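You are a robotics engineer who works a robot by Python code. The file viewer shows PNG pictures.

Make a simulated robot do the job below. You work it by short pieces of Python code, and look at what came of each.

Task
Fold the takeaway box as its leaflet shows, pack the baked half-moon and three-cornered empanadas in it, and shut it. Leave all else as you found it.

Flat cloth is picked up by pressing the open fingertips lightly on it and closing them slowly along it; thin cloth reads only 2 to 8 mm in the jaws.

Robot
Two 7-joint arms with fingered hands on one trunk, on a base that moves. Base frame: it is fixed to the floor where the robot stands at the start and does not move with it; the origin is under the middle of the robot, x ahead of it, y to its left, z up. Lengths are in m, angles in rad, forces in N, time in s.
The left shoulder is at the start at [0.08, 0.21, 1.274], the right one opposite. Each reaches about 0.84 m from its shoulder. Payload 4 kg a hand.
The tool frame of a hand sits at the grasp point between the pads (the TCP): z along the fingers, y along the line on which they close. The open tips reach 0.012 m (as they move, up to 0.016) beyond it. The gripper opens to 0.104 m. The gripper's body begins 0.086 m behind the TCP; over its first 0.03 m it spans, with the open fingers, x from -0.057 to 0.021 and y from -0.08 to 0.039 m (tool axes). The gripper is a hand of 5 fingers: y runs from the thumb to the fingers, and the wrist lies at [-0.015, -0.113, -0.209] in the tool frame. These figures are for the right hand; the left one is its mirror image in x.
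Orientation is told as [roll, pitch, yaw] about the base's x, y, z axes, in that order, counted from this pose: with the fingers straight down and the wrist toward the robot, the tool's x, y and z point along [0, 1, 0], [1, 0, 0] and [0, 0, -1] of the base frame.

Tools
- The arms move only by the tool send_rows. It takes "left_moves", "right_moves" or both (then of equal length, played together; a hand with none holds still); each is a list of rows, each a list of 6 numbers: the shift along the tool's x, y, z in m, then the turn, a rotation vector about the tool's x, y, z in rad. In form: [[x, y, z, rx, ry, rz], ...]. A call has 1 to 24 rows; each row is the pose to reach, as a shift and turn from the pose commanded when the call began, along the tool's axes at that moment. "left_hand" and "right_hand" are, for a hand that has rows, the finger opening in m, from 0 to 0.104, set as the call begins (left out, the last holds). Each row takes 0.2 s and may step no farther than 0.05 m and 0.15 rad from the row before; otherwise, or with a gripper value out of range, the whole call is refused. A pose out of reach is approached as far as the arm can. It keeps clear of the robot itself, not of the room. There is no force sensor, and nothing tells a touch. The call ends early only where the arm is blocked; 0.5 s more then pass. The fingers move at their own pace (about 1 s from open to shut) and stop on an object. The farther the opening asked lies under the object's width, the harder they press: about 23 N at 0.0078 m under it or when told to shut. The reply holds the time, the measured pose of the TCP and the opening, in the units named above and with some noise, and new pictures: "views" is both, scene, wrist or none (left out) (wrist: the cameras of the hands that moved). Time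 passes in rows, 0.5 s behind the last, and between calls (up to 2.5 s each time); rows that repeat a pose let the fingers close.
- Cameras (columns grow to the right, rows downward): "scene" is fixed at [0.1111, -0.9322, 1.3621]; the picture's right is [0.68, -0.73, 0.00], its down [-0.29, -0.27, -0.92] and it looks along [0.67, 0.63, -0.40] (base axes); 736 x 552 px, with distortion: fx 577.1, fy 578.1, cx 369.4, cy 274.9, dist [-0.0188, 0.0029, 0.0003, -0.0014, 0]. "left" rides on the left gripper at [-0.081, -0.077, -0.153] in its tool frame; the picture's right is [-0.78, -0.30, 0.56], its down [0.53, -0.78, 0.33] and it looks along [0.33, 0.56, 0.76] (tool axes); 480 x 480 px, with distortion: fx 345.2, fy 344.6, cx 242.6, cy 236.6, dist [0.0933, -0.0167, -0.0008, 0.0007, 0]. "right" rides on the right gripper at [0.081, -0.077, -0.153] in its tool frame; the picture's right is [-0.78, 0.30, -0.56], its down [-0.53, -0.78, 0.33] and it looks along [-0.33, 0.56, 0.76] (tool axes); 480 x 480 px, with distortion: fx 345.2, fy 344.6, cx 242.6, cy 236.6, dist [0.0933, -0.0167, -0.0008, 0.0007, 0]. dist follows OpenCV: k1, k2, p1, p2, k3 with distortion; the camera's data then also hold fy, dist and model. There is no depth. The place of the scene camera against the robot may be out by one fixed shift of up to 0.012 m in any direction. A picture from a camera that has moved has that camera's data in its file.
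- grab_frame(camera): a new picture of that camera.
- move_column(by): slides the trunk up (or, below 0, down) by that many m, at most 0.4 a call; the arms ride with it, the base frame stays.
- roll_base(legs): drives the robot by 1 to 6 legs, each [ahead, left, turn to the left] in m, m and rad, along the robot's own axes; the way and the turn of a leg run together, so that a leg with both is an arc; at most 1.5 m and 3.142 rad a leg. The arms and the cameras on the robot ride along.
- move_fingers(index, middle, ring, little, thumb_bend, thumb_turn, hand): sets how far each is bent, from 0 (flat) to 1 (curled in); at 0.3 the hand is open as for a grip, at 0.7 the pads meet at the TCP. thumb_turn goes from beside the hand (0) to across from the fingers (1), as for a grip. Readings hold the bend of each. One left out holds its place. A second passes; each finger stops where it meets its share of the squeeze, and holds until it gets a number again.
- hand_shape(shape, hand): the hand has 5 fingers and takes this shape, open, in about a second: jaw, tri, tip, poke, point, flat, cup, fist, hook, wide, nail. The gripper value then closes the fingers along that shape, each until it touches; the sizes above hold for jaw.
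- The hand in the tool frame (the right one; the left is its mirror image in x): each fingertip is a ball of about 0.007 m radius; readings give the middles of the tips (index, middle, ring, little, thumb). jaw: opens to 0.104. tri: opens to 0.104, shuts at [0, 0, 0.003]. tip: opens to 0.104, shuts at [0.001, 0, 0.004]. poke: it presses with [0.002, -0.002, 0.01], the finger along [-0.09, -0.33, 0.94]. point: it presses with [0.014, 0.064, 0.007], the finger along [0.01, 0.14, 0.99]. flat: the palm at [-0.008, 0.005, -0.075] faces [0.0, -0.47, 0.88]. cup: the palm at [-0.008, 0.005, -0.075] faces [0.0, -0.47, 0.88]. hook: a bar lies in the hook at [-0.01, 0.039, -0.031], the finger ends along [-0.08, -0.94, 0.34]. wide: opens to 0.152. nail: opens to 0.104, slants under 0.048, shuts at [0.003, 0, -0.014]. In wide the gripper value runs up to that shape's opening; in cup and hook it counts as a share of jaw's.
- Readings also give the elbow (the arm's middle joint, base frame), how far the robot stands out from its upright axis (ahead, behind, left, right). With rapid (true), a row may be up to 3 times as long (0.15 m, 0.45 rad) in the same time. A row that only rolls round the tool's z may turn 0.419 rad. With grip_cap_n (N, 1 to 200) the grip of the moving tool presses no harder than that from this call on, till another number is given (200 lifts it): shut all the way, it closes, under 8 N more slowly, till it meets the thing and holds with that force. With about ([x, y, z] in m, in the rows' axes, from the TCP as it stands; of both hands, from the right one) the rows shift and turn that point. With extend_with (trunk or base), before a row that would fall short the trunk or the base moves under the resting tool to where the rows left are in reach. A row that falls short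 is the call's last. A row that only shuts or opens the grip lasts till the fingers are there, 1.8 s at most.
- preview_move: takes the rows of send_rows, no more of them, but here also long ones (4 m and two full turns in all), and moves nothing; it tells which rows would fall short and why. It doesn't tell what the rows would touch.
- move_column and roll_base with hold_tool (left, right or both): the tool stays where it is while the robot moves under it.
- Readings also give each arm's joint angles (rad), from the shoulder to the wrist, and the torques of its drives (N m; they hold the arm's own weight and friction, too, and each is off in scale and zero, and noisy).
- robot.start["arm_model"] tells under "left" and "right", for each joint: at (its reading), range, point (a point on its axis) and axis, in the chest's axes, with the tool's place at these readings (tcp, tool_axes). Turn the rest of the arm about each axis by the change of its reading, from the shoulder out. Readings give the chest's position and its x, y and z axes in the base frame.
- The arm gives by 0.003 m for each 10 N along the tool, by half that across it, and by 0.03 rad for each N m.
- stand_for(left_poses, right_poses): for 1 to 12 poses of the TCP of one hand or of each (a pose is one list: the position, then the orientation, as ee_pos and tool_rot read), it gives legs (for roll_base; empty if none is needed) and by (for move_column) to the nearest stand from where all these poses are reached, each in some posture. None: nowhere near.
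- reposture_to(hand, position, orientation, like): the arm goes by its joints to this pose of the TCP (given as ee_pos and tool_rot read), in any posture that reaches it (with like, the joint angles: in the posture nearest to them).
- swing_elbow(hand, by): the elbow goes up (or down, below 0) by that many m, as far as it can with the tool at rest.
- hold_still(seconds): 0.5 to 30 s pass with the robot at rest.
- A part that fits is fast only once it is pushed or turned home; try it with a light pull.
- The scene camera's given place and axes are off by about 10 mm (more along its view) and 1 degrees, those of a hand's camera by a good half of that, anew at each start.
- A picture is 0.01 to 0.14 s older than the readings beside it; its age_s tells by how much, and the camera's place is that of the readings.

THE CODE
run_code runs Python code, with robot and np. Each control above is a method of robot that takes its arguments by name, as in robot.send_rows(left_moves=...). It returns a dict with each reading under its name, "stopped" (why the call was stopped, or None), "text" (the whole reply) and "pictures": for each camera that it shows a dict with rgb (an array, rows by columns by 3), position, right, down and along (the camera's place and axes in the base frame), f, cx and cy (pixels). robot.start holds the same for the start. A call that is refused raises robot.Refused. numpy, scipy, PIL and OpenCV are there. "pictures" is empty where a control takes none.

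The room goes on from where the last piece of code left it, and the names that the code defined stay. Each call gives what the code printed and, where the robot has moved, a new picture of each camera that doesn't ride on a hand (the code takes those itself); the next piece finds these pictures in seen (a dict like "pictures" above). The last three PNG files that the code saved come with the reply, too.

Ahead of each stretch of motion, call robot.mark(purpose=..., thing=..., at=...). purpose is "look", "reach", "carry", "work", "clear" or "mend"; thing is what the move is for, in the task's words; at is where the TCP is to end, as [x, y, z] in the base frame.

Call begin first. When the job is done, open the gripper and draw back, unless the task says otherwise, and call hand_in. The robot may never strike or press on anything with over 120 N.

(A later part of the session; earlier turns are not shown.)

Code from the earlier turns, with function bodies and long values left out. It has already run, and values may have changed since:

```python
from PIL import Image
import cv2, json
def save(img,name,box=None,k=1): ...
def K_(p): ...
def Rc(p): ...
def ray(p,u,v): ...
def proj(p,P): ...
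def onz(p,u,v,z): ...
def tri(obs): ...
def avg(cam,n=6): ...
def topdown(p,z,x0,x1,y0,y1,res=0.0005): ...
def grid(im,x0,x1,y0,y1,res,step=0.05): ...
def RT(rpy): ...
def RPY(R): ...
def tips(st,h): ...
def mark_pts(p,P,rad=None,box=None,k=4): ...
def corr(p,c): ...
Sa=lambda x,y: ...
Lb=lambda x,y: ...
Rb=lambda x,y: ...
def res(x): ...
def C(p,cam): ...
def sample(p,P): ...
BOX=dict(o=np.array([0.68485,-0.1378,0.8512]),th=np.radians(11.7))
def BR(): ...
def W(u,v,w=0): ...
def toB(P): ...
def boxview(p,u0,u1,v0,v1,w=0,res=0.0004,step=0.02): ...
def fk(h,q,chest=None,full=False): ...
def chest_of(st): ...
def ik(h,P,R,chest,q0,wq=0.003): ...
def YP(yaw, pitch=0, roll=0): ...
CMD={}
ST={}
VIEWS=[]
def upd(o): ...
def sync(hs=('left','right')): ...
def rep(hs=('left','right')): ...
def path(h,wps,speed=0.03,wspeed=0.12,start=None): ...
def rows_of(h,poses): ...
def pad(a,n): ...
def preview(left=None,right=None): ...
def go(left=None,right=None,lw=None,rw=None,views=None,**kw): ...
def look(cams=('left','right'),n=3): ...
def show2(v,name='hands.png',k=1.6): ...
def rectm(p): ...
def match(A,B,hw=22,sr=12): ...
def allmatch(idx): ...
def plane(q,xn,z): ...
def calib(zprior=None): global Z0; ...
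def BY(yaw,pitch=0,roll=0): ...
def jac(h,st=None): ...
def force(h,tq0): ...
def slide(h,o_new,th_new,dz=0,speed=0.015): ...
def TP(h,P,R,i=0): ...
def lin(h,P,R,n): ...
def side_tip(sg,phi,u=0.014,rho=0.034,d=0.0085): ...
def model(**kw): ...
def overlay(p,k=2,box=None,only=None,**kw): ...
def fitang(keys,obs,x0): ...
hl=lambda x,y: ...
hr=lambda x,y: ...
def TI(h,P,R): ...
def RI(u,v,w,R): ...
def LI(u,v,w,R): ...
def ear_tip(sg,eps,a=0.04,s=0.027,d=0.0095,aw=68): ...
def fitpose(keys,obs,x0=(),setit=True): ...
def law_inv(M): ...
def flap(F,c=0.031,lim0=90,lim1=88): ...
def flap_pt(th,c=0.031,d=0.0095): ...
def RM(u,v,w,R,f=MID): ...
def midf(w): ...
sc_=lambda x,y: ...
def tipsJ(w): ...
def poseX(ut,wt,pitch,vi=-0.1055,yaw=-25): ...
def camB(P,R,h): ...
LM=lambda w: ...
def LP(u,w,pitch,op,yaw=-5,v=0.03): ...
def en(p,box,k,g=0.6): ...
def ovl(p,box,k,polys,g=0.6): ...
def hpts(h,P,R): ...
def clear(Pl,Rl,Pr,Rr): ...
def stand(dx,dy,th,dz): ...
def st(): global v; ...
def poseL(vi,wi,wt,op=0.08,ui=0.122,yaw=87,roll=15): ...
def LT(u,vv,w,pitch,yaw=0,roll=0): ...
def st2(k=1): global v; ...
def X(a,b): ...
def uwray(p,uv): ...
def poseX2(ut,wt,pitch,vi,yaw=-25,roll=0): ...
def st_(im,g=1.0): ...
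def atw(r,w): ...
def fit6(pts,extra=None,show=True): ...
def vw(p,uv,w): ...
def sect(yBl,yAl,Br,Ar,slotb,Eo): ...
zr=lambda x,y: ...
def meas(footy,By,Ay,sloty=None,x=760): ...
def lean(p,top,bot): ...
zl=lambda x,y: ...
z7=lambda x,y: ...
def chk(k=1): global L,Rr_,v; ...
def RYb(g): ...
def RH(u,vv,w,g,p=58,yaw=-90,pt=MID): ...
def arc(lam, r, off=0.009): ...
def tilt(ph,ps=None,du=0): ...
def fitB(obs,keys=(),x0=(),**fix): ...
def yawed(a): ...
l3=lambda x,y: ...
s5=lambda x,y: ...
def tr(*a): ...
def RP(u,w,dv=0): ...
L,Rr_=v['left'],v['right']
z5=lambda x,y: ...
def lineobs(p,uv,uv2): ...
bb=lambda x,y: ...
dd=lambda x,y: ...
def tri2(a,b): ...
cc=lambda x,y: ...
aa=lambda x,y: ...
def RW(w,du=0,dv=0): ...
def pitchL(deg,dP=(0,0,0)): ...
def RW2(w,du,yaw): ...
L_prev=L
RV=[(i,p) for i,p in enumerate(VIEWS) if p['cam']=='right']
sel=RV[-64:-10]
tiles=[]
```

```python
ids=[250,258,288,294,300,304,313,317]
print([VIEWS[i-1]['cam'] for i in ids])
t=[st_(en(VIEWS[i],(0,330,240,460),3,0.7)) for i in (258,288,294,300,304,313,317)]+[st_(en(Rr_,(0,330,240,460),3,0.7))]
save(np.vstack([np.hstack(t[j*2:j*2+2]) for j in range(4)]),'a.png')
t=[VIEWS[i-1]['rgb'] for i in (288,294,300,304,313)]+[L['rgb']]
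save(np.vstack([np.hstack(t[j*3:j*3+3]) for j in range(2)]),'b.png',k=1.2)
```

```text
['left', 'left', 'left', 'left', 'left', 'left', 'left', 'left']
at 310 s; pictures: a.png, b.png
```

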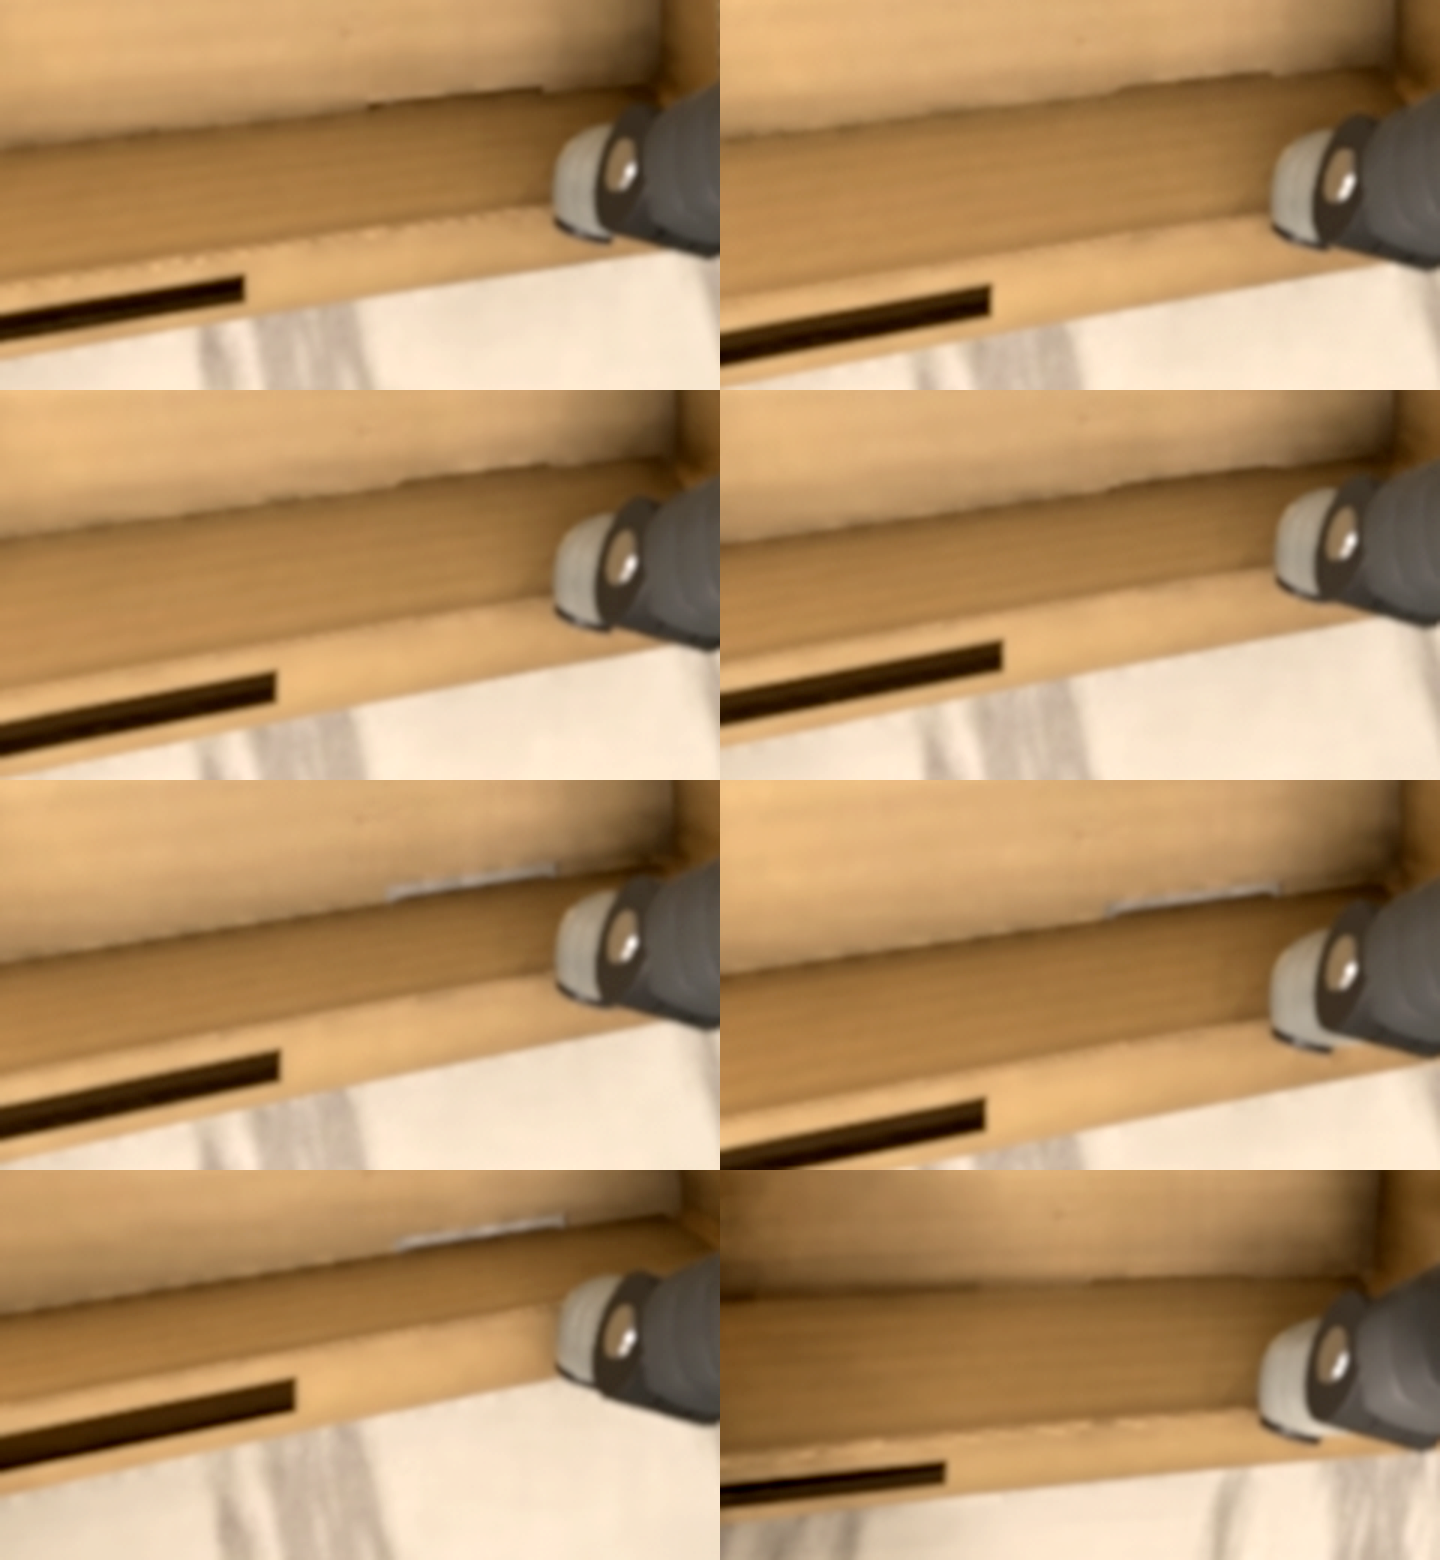

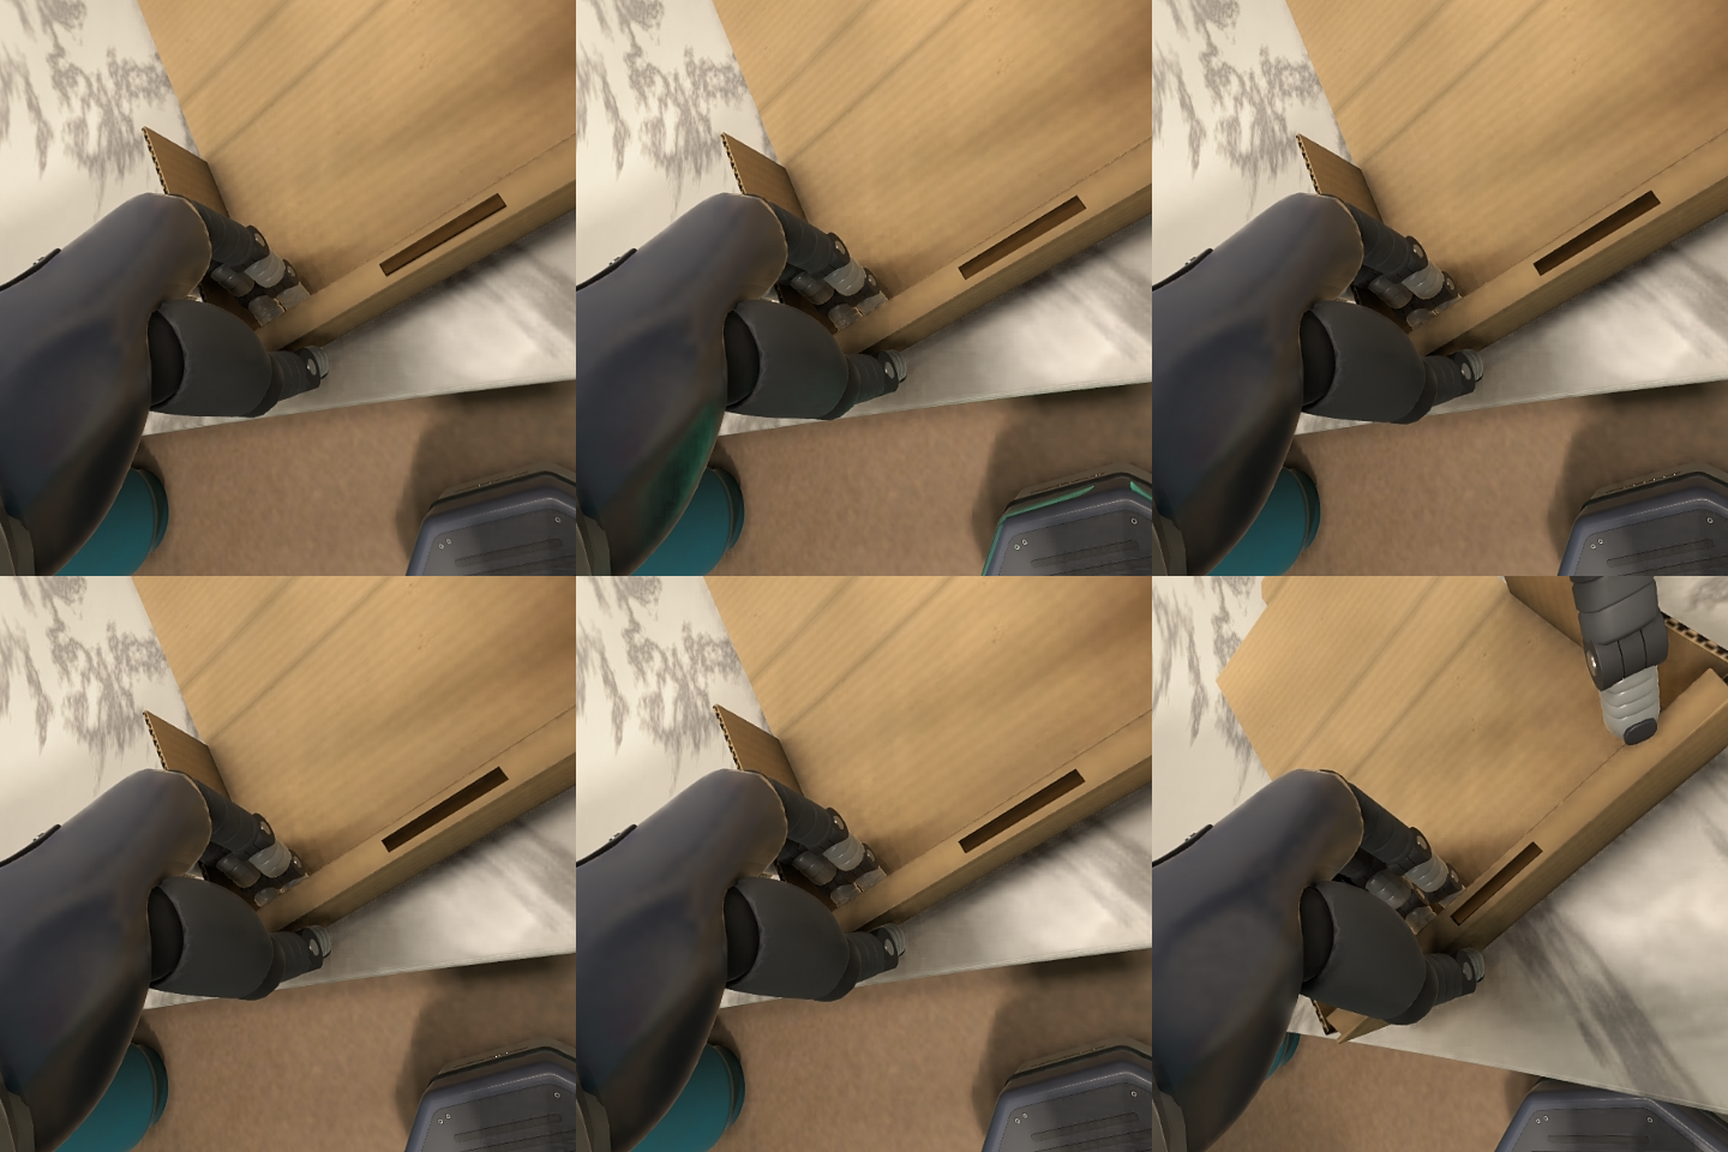

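```python
def f12(x,y): return (x/1.2-.5,y/1.2-.5)
zb=BOX['o'][2]
for i,top,bot,s1,s2 in [(287,(143,127),(208,163),(381,264),(499,194)),(293,(146,133),(209,168),(383,268),(503,196)),(299,(145,135),(211,170),(383,264),(499,191)),(303,(143,134),(209,170),(383,265),(501,191)),(312,(138,129),(209,169),(383,265),(502,193))]:
    q=C(VIEWS[i],'left')
    a=onz(q,*f12(*s1),zb+0.051);b=onz(q,*f12(*s2),zb+0.051);dv=(a-b)/np.linalg.norm(a-b);du=np.cross(dv,[0,0,1])
    B0=onz(q,*f12(*bot),zb+0.001);o,d=ray(q,*f12(*top));t=o+d*((B0-o)@du)/(d@du);t2=onz(q,*f12(*top),zb+0.0505)
    Rt=np.array([q['right'],q['down'],q['along']]).T@np.linalg.inv(np.array([[-0.78,-0.30,0.56],[0.53,-0.78,0.33],[0.33,0.56,0.76]]).T)
    tcp=q['position']-Rt@np.array([-0.081,-0.077,-0.153]);mid=(a+b)/2
    Bm=np.array([du,dv,[0,0,1]])
    print(i,'th',np.degrees(np.arctan2(du[1],du[0])).round(1),'lean out',np.degrees(np.arctan2((t-B0)@dv,t[2]-B0[2])).round(1),np.degrees(np.arctan2((t2-B0)@dv,0.0495)).round(1),'tcp',(Bm@(tcp-mid)+[0.008,0,0.051]).round(4),'tool y',(Bm@Rt[:,1]).round(2),'tool x',(Bm@Rt[:,0]).round(2))
save(np.hstack([st_(en(VIEWS[i],(100,140,300,340),4,0.7)) for i in (293,312)]),'a.png')
```

```text
287 th 18.2 lean out 3.6 3.1 tcp [-0.0016  0.0818  0.0268] tool y [ 0.97  0.04 -0.19] tool x [-0.04  1.    0.  ]
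293 th 18.9 lean out 3.1 1.9 tcp [0.0008 0.0821 0.0268] tool y [ 0.98  0.03 -0.19] tool x [-0.03  1.    0.  ]
299 th 20.0 lean out 3.8 3.8 tcp [0.0007 0.0826 0.0266] tool y [ 0.98  0.01 -0.19] tool x [-0.02  1.    0.  ]
303 th 19.9 lean out 3.1 3.7 tcp [0.0006 0.0827 0.0277] tool y [ 0.98  0.01 -0.19] tool x [-0.02  1.    0.  ]
312 th 18.5 lean out 2.4 6.4 tcp [-0.0007  0.0826  0.0282] tool y [ 0.98  0.03 -0.19] tool x [-0.03  1.    0.  ]
at 310 s; pictures: a.png
```

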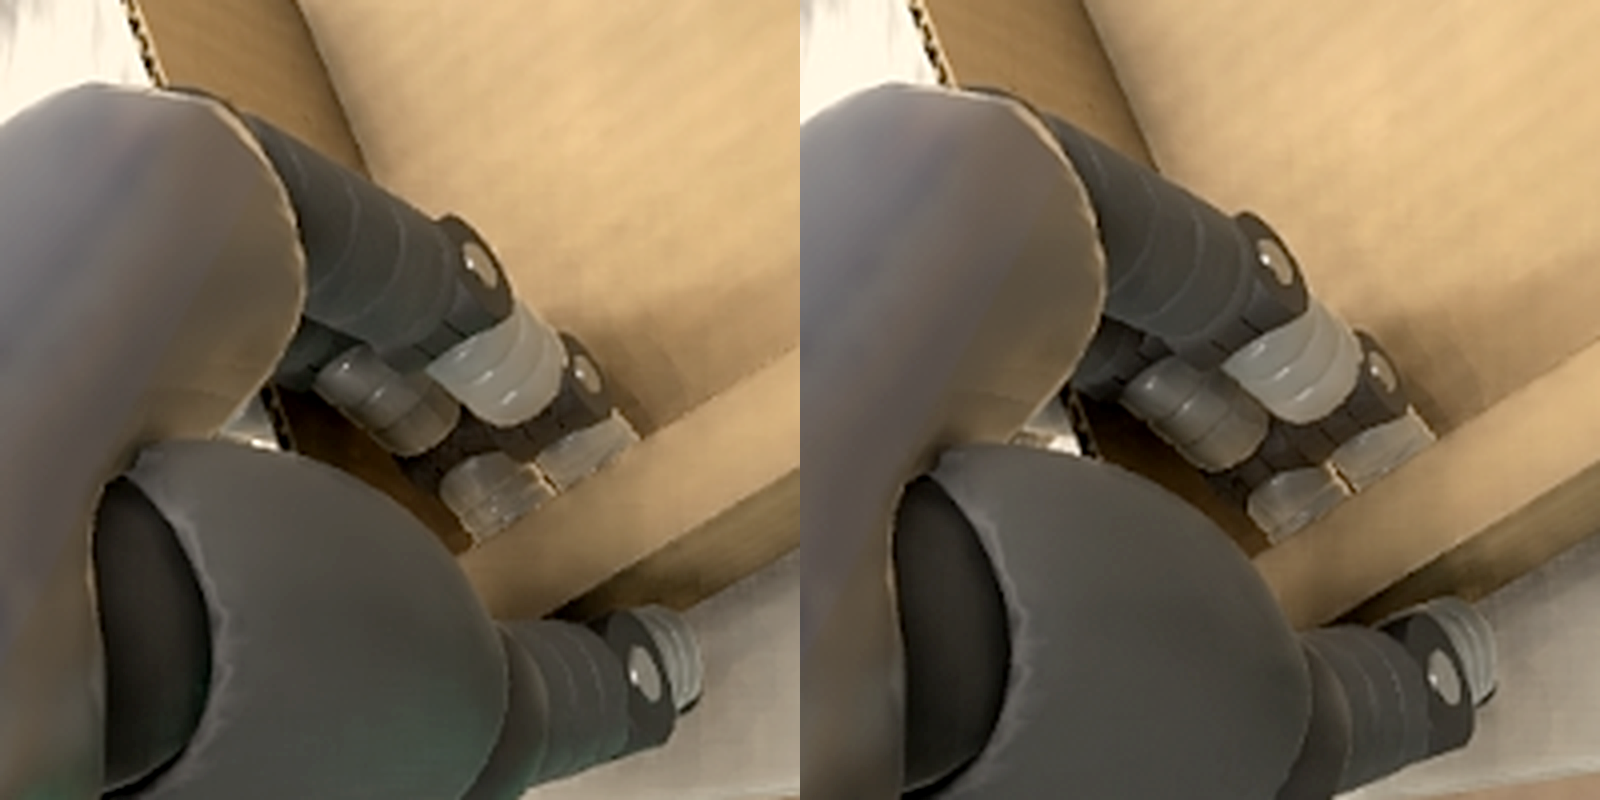

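```python
def tcp_rel(p,s1,s2,wz=0.051):
    q=C(p,'left')
    a=onz(q,*s1,zb+wz);b=onz(q,*s2,zb+wz);dv=(a-b)/np.linalg.norm(a-b);du=np.cross(dv,[0,0,1])
    Rt=np.array([q['right'],q['down'],q['along']]).T@np.linalg.inv(np.array([[-0.78,-0.30,0.56],[0.53,-0.78,0.33],[0.33,0.56,0.76]]).T)
    tcp=q['position']-Rt@np.array([-0.081,-0.077,-0.153]);Bm=np.array([du,dv,[0,0,1]])
    return np.degrees(np.arctan2(du[1],du[0])).round(1),(Bm@(tcp-(a+b)/2)+[0.008,0,wz]).round(4),(Bm@Rt[:,1]).round(3),toB((a+b)/2).round(4),np.linalg.norm(a-b).round(4)
print(tcp_rel(L,hl(398,455),hl(510,355)),toB(ST['left_ee_pos']),(BR().T@RT(ST['left_tool_rot'])[:,1]).round(3))
print(tcp_rel(VIEWS[299],f12(383,264),f12(499,191))[1:])
import inspect;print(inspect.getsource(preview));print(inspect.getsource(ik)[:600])
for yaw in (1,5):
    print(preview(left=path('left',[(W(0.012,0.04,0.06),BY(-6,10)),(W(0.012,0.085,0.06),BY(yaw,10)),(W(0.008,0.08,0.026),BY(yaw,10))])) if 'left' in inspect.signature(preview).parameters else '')
```

```text
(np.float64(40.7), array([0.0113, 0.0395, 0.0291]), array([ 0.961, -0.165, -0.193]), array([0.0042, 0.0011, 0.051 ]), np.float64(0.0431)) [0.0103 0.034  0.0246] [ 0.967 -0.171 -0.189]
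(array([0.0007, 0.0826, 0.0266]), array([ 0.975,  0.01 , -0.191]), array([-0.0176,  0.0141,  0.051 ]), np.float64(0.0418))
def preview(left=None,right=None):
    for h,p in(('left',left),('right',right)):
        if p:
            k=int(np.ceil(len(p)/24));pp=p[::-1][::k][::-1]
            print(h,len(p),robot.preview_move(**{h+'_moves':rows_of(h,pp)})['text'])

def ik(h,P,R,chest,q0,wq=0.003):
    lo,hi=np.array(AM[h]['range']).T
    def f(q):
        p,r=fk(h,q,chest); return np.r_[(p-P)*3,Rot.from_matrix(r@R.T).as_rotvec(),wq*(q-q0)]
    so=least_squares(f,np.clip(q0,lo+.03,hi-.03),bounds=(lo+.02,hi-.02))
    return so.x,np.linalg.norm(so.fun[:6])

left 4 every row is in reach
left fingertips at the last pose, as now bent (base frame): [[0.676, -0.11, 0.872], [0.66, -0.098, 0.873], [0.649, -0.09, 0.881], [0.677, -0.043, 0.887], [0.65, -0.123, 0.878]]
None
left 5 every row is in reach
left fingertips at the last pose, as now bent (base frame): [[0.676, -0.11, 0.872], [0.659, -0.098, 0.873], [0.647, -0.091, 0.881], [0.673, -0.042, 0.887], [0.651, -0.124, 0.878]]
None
at 310 s; pictures: scene
```

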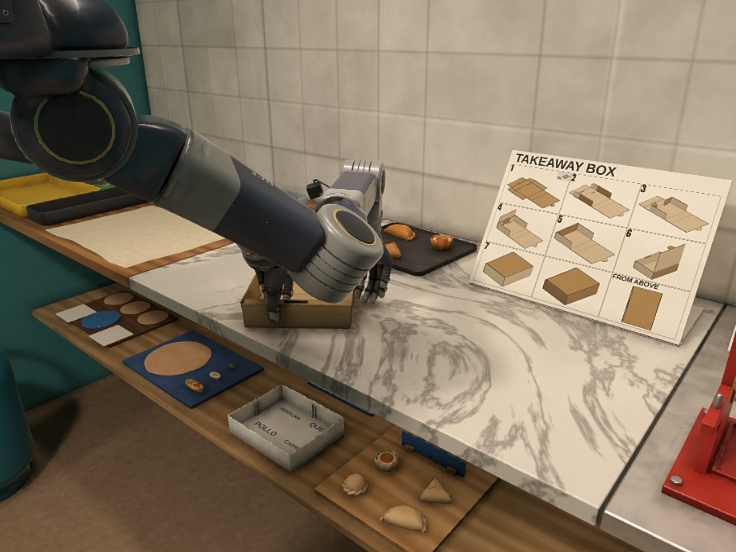

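```python
robot.mark(purpose='mend',thing='left side wall of the takeaway box',at=W(0.011,0.077,0.04).tolist())
go(right=[RW2(0.040,0.003,9.8),RW2(0.044,0.003,8.6),RW2(0.047,0.003,7.5)]);RPR=CMD['right'][1]
o=upd(robot.move_fingers(index=0.52,middle=0.52,ring=0.0,little=0.0,thumb_bend=0.52,hand='left'))
chk();print(ST['left_fingertips'])
```

```text
L [[0.0414, 0.0252, 0.0121], [0.0438, 0.0412, 0.0136], [0.0645, 0.0548, 0.0096], [0.0864, 0.0715, 0.0325], [-0.0153, 0.0456, 0.0259]] 0.0472 [0.52, 0.52, 0.38, 0.22, 0.51, 1.0]
R [[0.0994, -0.1068, 0.0235], [0.0903, -0.1215, 0.0211], [0.0853, -0.1369, 0.0221], [0.0805, -0.1548, 0.0338], [0.0185, -0.0715, 0.0572]]
F [-5.6 -1.1 15.3] [-5.  -0.6 -6.7]
[[-0.0057, 0.0302, 0.0049], [0.0104, 0.0296, 0.0034], [0.0274, 0.0481, 0.0038], [0.0475, 0.062, -0.0223], [0.0047, -0.0307, 0.0028]]
at 312 s; pictures: scene, hands.png, d.png
```

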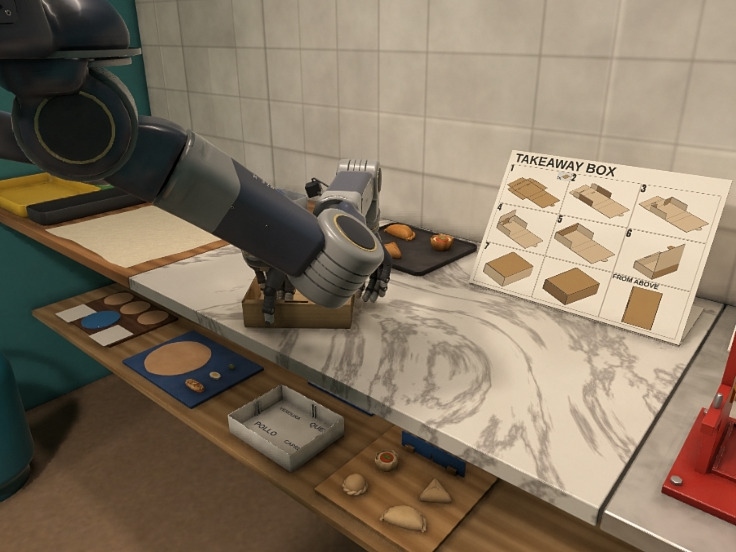

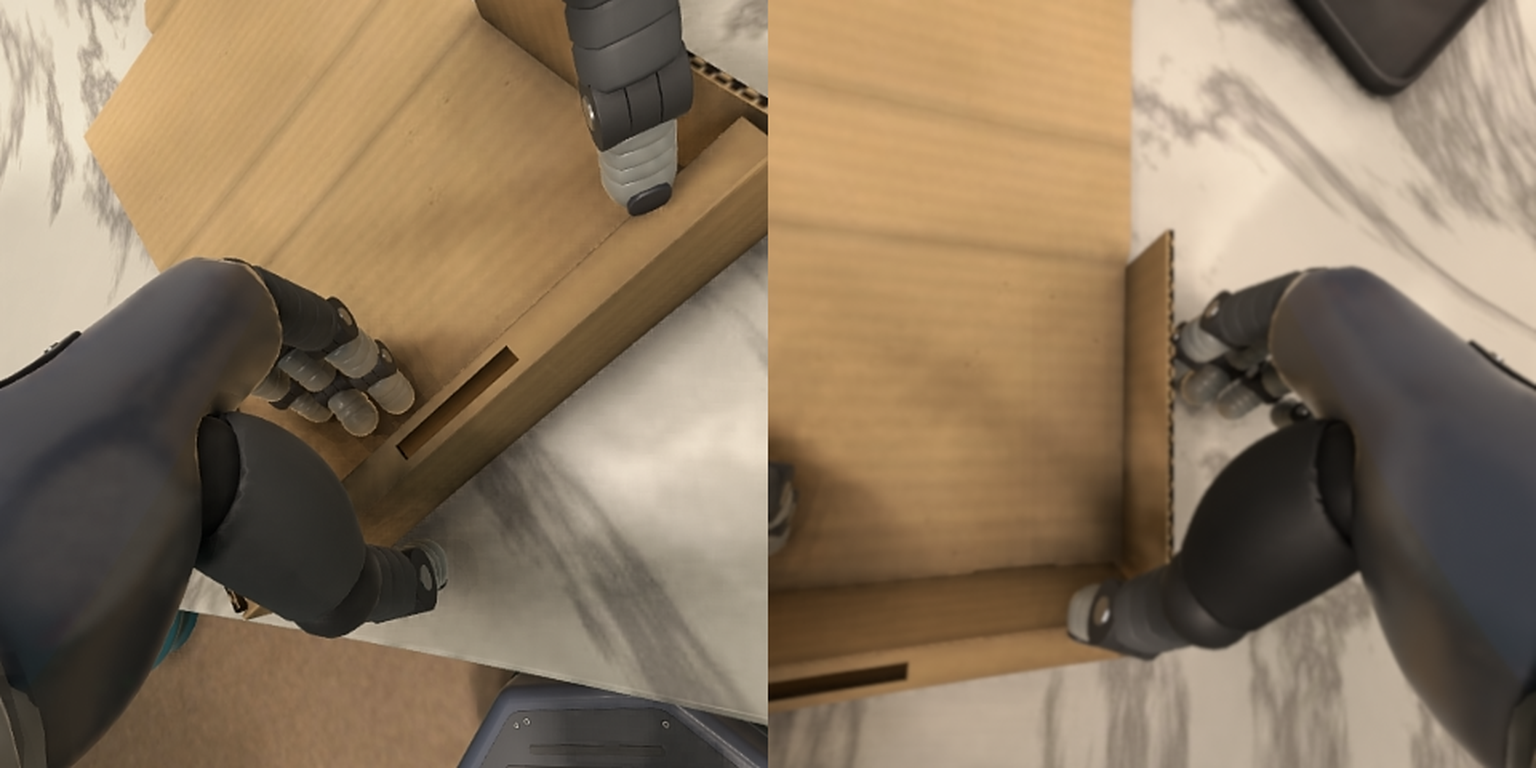

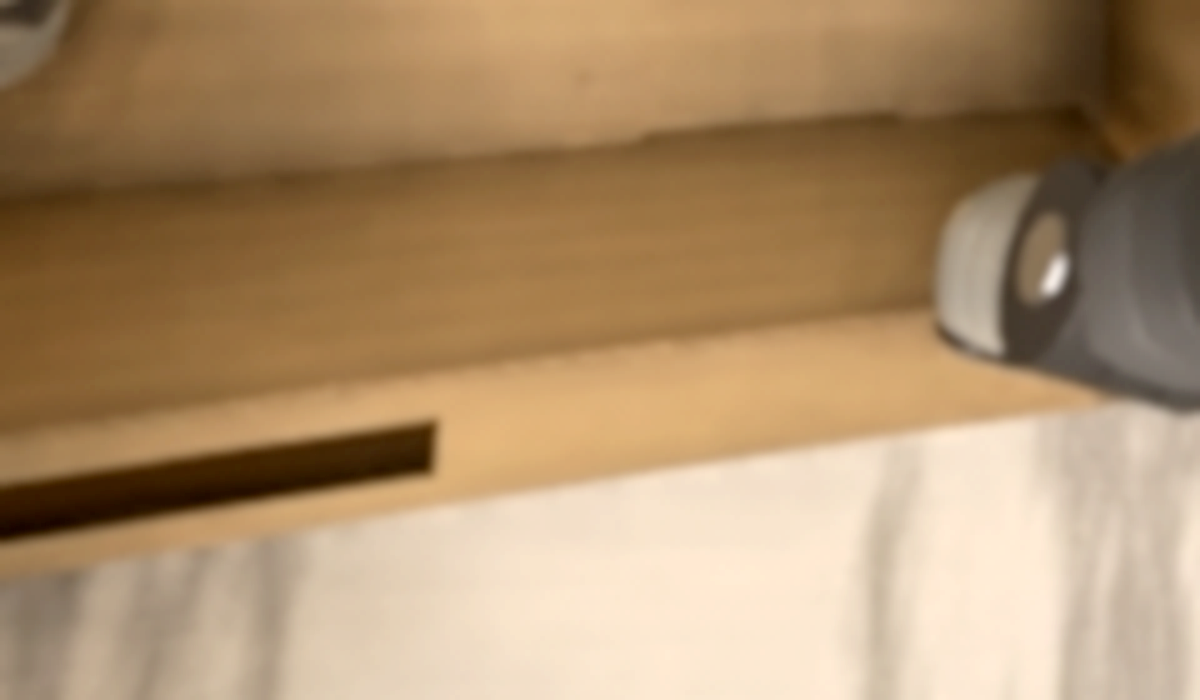

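```python
fitpose(['aL','aR'],[(L,'lid',3,hl(84,134)),(L,'base',2,hl(482,16)),(L,'wallL',1,hl(237,613)),(Rr_,'base',2,hr(1126,267)),(Rr_,'wallR',2,hr(1171,229))],x0=(85,85))
print(tri2(hl(507,345),dd(438,419)),tri2(hl(519,359),dd(435,471)))
for w in (0.001,0.006): print(w,vw(Rr_,dd(660,133),w).round(4),vw(Rr_,dd(880,115),w).round(4),vw(Rr_,dd(300,176),w+.003).round(4))
for w in (0.048,0.052): print(w,'B',vw(Rr_,dd(600,348),w).round(4),vw(L,hl(580,256),w).round(4),'A',vw(Rr_,dd(600,478),w).round(4))
print(toB(tips(ST,'left')).round(4),toB(tips(ST,'right')).round(4));rep();print(toB(CMD['left'][0]))
```

```text
o [ 0.7131 -0.1749  0.8519] th 40.62 {'aL': np.float64(87.0), 'aR': np.float64(88.8)} [ 1.9  1.7 -0.6  1.  -0.7 -0.7  1.8 -0.5 -0.1  0.5]
(array([ 0.0082, -0.0217,  0.0493]), np.float64(0.0015)) (array([ 0.0035, -0.0216,  0.0478]), np.float64(0.0013))
0.001 [ 0.0198 -0.0396  0.001 ] [ 0.0199 -0.0654  0.001 ] [ 0.0193 -0.0029  0.004 ]
0.006 [ 0.0209 -0.0394  0.006 ] [ 0.021  -0.0646  0.006 ] [ 0.0204 -0.0035  0.009 ]
0.048 B [ 0.0119 -0.0338  0.048 ] [ 0.0138 -0.0515  0.048 ] A [ 0.0008 -0.0345  0.048 ]
0.052 B [ 0.0132 -0.0338  0.052 ] [ 0.0121 -0.051   0.052 ] A [ 0.0024 -0.0345  0.052 ]
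[[ 0.0392  0.0246  0.0121]
 [ 0.0415  0.0406  0.0136]
 [ 0.0621  0.0544  0.0096]
 [ 0.0838  0.0713  0.0325]
 [-0.0177  0.0446  0.0259]] [[ 0.0981 -0.1069  0.0235]
 [ 0.0892 -0.1218  0.0211]
 [ 0.0843 -0.1372  0.0221]
 [ 0.0796 -0.1551  0.0338]
 [ 0.017  -0.0723  0.0572]]
left pos [ 0.6993 -0.1407  0.8746] box [0.0118 0.035  0.0227] err mm [-0.6 -0.2  1.5] rot err [-0.001  0.002  0.001] w 0.0472 
   bend [0.52, 0.52, 0.38, 0.22, 0.51, 1.0] q [-0.293, 1.18, -1.597, 1.025, 0.784, -1.395, 1.719] tq [-0.19, 14.31, 3.92, 1.38, -0.71, -0.09, 0.04]
right pos [ 0.8169 -0.2088  0.8946] box [ 0.0567 -0.0933  0.0427] err mm [0.1 2.3 9.4] rot err [-0.007  0.012  0.006] w 0.0798 
   bend [0.39, 0.39, 0.39, 0.4, 0.4, 0.99] q [0.74, 0.984, -1.248, 1.183, 0.906, -1.3, 0.445] tq [-0.1, 8.14, 1.31, 0.37, -1.17, 1.08, -0.34]
[0.0124 0.0347 0.0212]
at 312 s; pictures: none, as the robot has not moved
```

```python
RLp=BY(-3,12)
robot.mark(purpose='work',thing='inner front wall of the takeaway box',at=W(0.006,0.038,0.020).tolist())
go(left=path('left',[(W(0.008,0.037,0.026),RLp,0.003)]))
print(ST['left_bend'],toB(tips(ST,'left')).round(4).tolist())
o=upd(robot.move_fingers(index=0.56,middle=0.56,ring=0.05,little=0.05,thumb_bend=0.60,hand='left'))
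chk()
```

```text
[0.52, 0.52, 0.04, 0.03, 0.48, 1.0] [[0.0343, 0.0289, 0.0162], [0.0341, 0.0452, 0.0173], [0.1027, 0.0631, 0.0275], [0.0873, 0.0839, 0.0438], [-0.0253, 0.0442, 0.0303]]
L [[0.0299, 0.0293, 0.018], [0.031, 0.0457, 0.0169], [0.1025, 0.0629, 0.0255], [0.0859, 0.0845, 0.044], [-0.0149, 0.0398, 0.0285]] 0.032 [0.56, 0.56, 0.05, 0.03, 0.5, 1.0]
R [[0.0986, -0.1065, 0.0227], [0.0896, -0.1213, 0.0203], [0.0847, -0.1368, 0.0212], [0.08, -0.1547, 0.0329], [0.0169, -0.0711, 0.0564]]
F [-3.4 -0.8 13.1] [-4.6 -0.7 -7.2]
at 314 s; pictures: scene, hands.png, d.png
```

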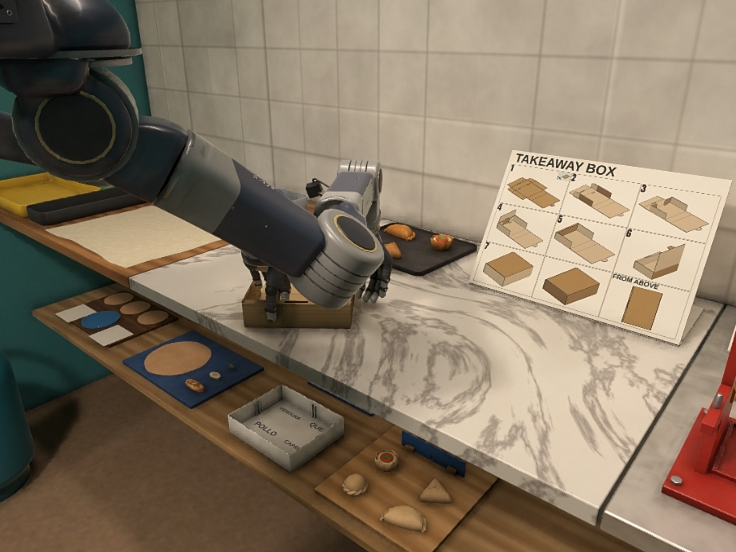

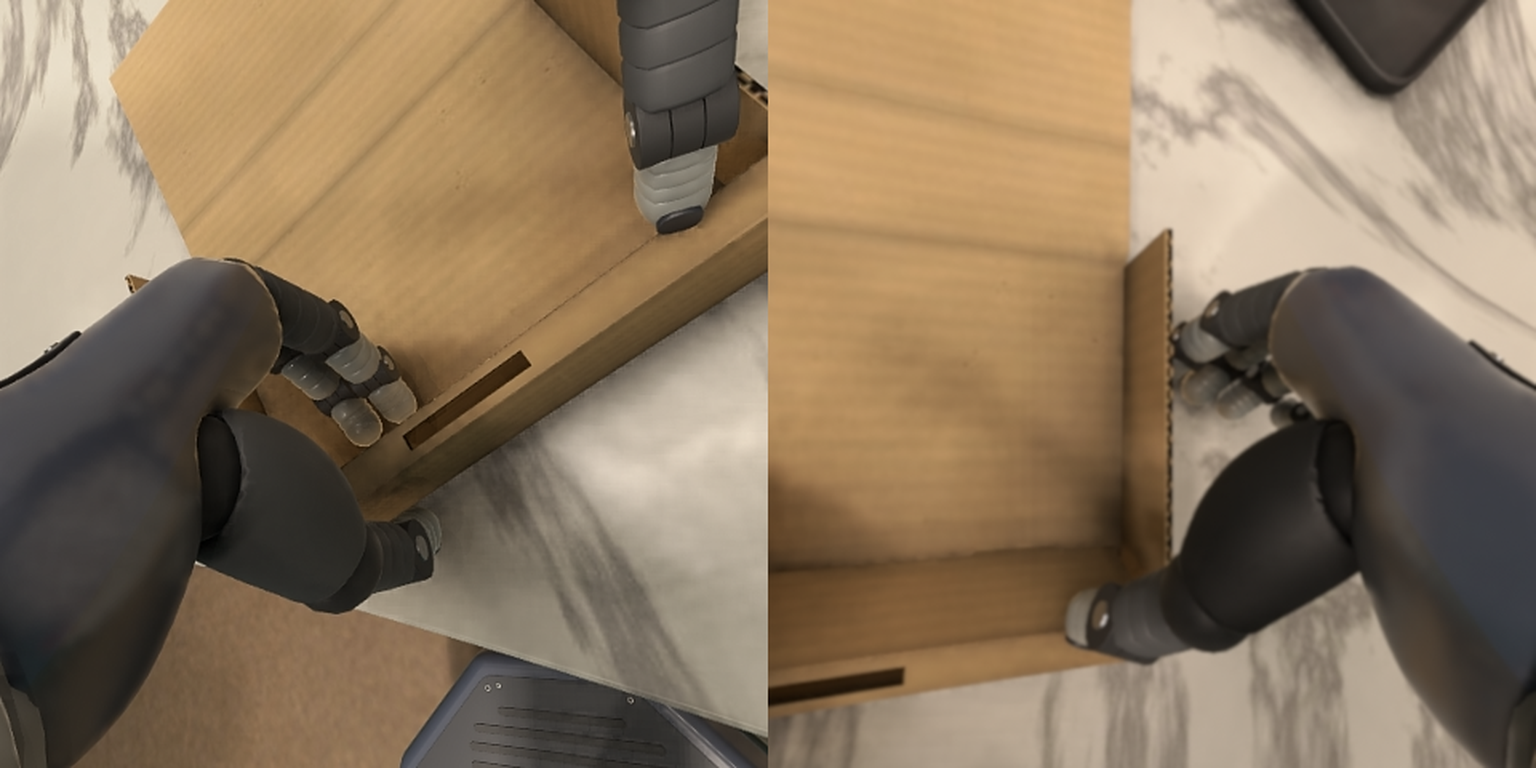

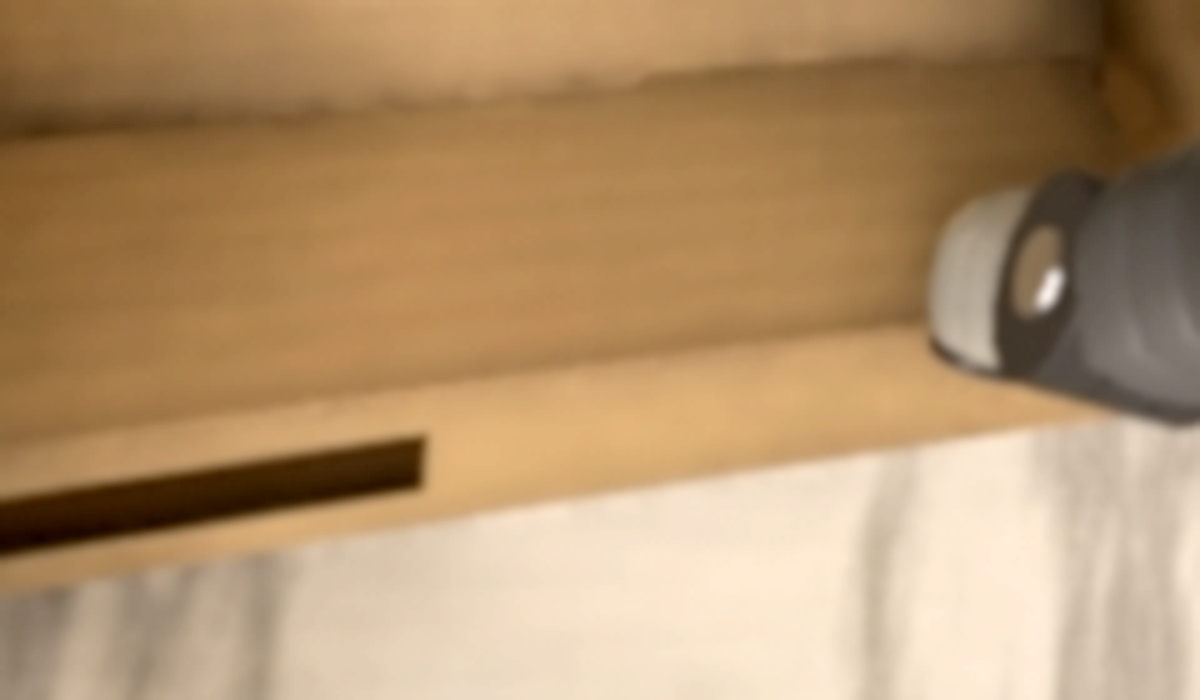

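```python
go(left=path('left',[(W(0.0065,0.038,0.0205),RLp,0.003)]))
o=upd(robot.move_fingers(index=0.62,middle=0.62,thumb_bend=0.635,hand='left'))
chk()
```

```text
L [[0.0197, 0.0313, 0.0138], [0.0231, 0.0467, 0.0132], [0.1012, 0.0642, 0.0204], [0.087, 0.0855, 0.0395], [-0.0122, 0.0401, 0.0215]] 0.0188 [0.63, 0.62, 0.05, 0.02, 0.49, 1.0]
R [[0.0981, -0.1083, 0.021], [0.0891, -0.1231, 0.0186], [0.0842, -0.1386, 0.0195], [0.0795, -0.1565, 0.0312], [0.0149, -0.0725, 0.0552]]
F [-3.3 -2.3 11.3] [-4.6 -0.5 -6.1]
at 318 s; pictures: scene, hands.png, d.png
```

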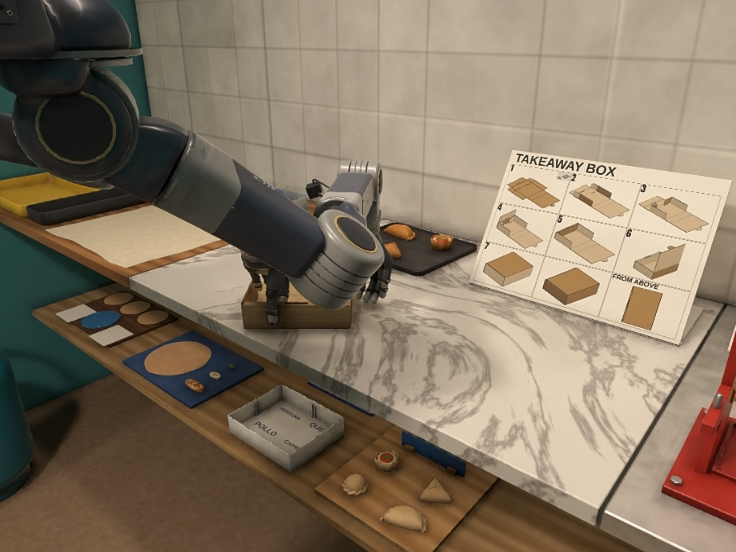

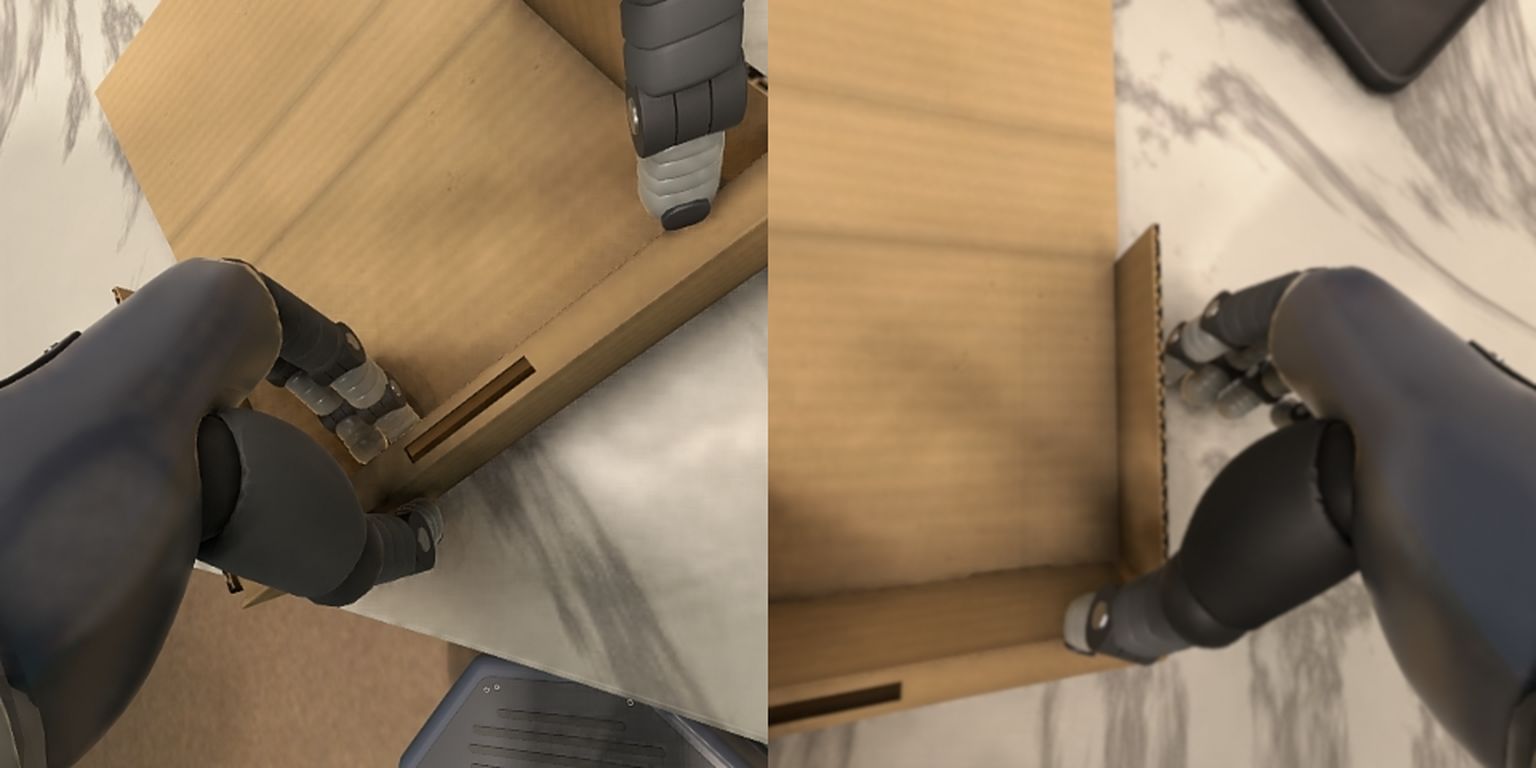

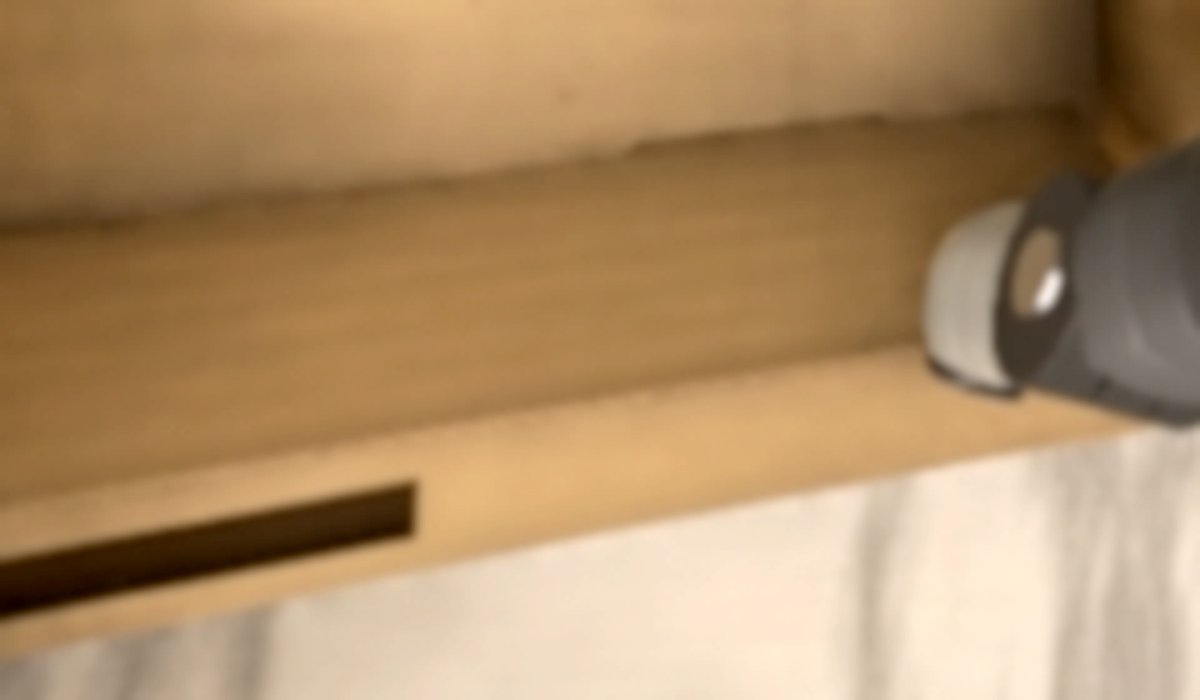

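```python
go(right=[RW2(0.045,0.0035,7.5),RW2(0.0435,0.004,7.5)])
o=upd(robot.move_fingers(thumb_bend=0.65,hand='left'))
chk();print(ST['left_fingertips'])
```

```text
L [[0.0215, 0.03, 0.0137], [0.0224, 0.0472, 0.0139], [0.1005, 0.0643, 0.021], [0.0874, 0.0848, 0.0387], [-0.0142, 0.0406, 0.0219]] 0.0233 [0.62, 0.62, 0.05, 0.04, 0.45, 1.0]
R [[0.0983, -0.1085, 0.0195], [0.0893, -0.1233, 0.0171], [0.0844, -0.1388, 0.018], [0.0798, -0.1567, 0.0297], [0.0133, -0.0723, 0.0542]]
F [-5.  -3.6 17.4] [-4.6 -0.7 -6.8]
[[-0.0065, 0.018, 0.0045], [0.0107, 0.0179, 0.0043], [0.0321, 0.0918, -0.0187], [0.0518, 0.0742, -0.0331], [0.0021, -0.0192, 0.0039]]
at 320 s; pictures: scene, hands.png, d.png
```

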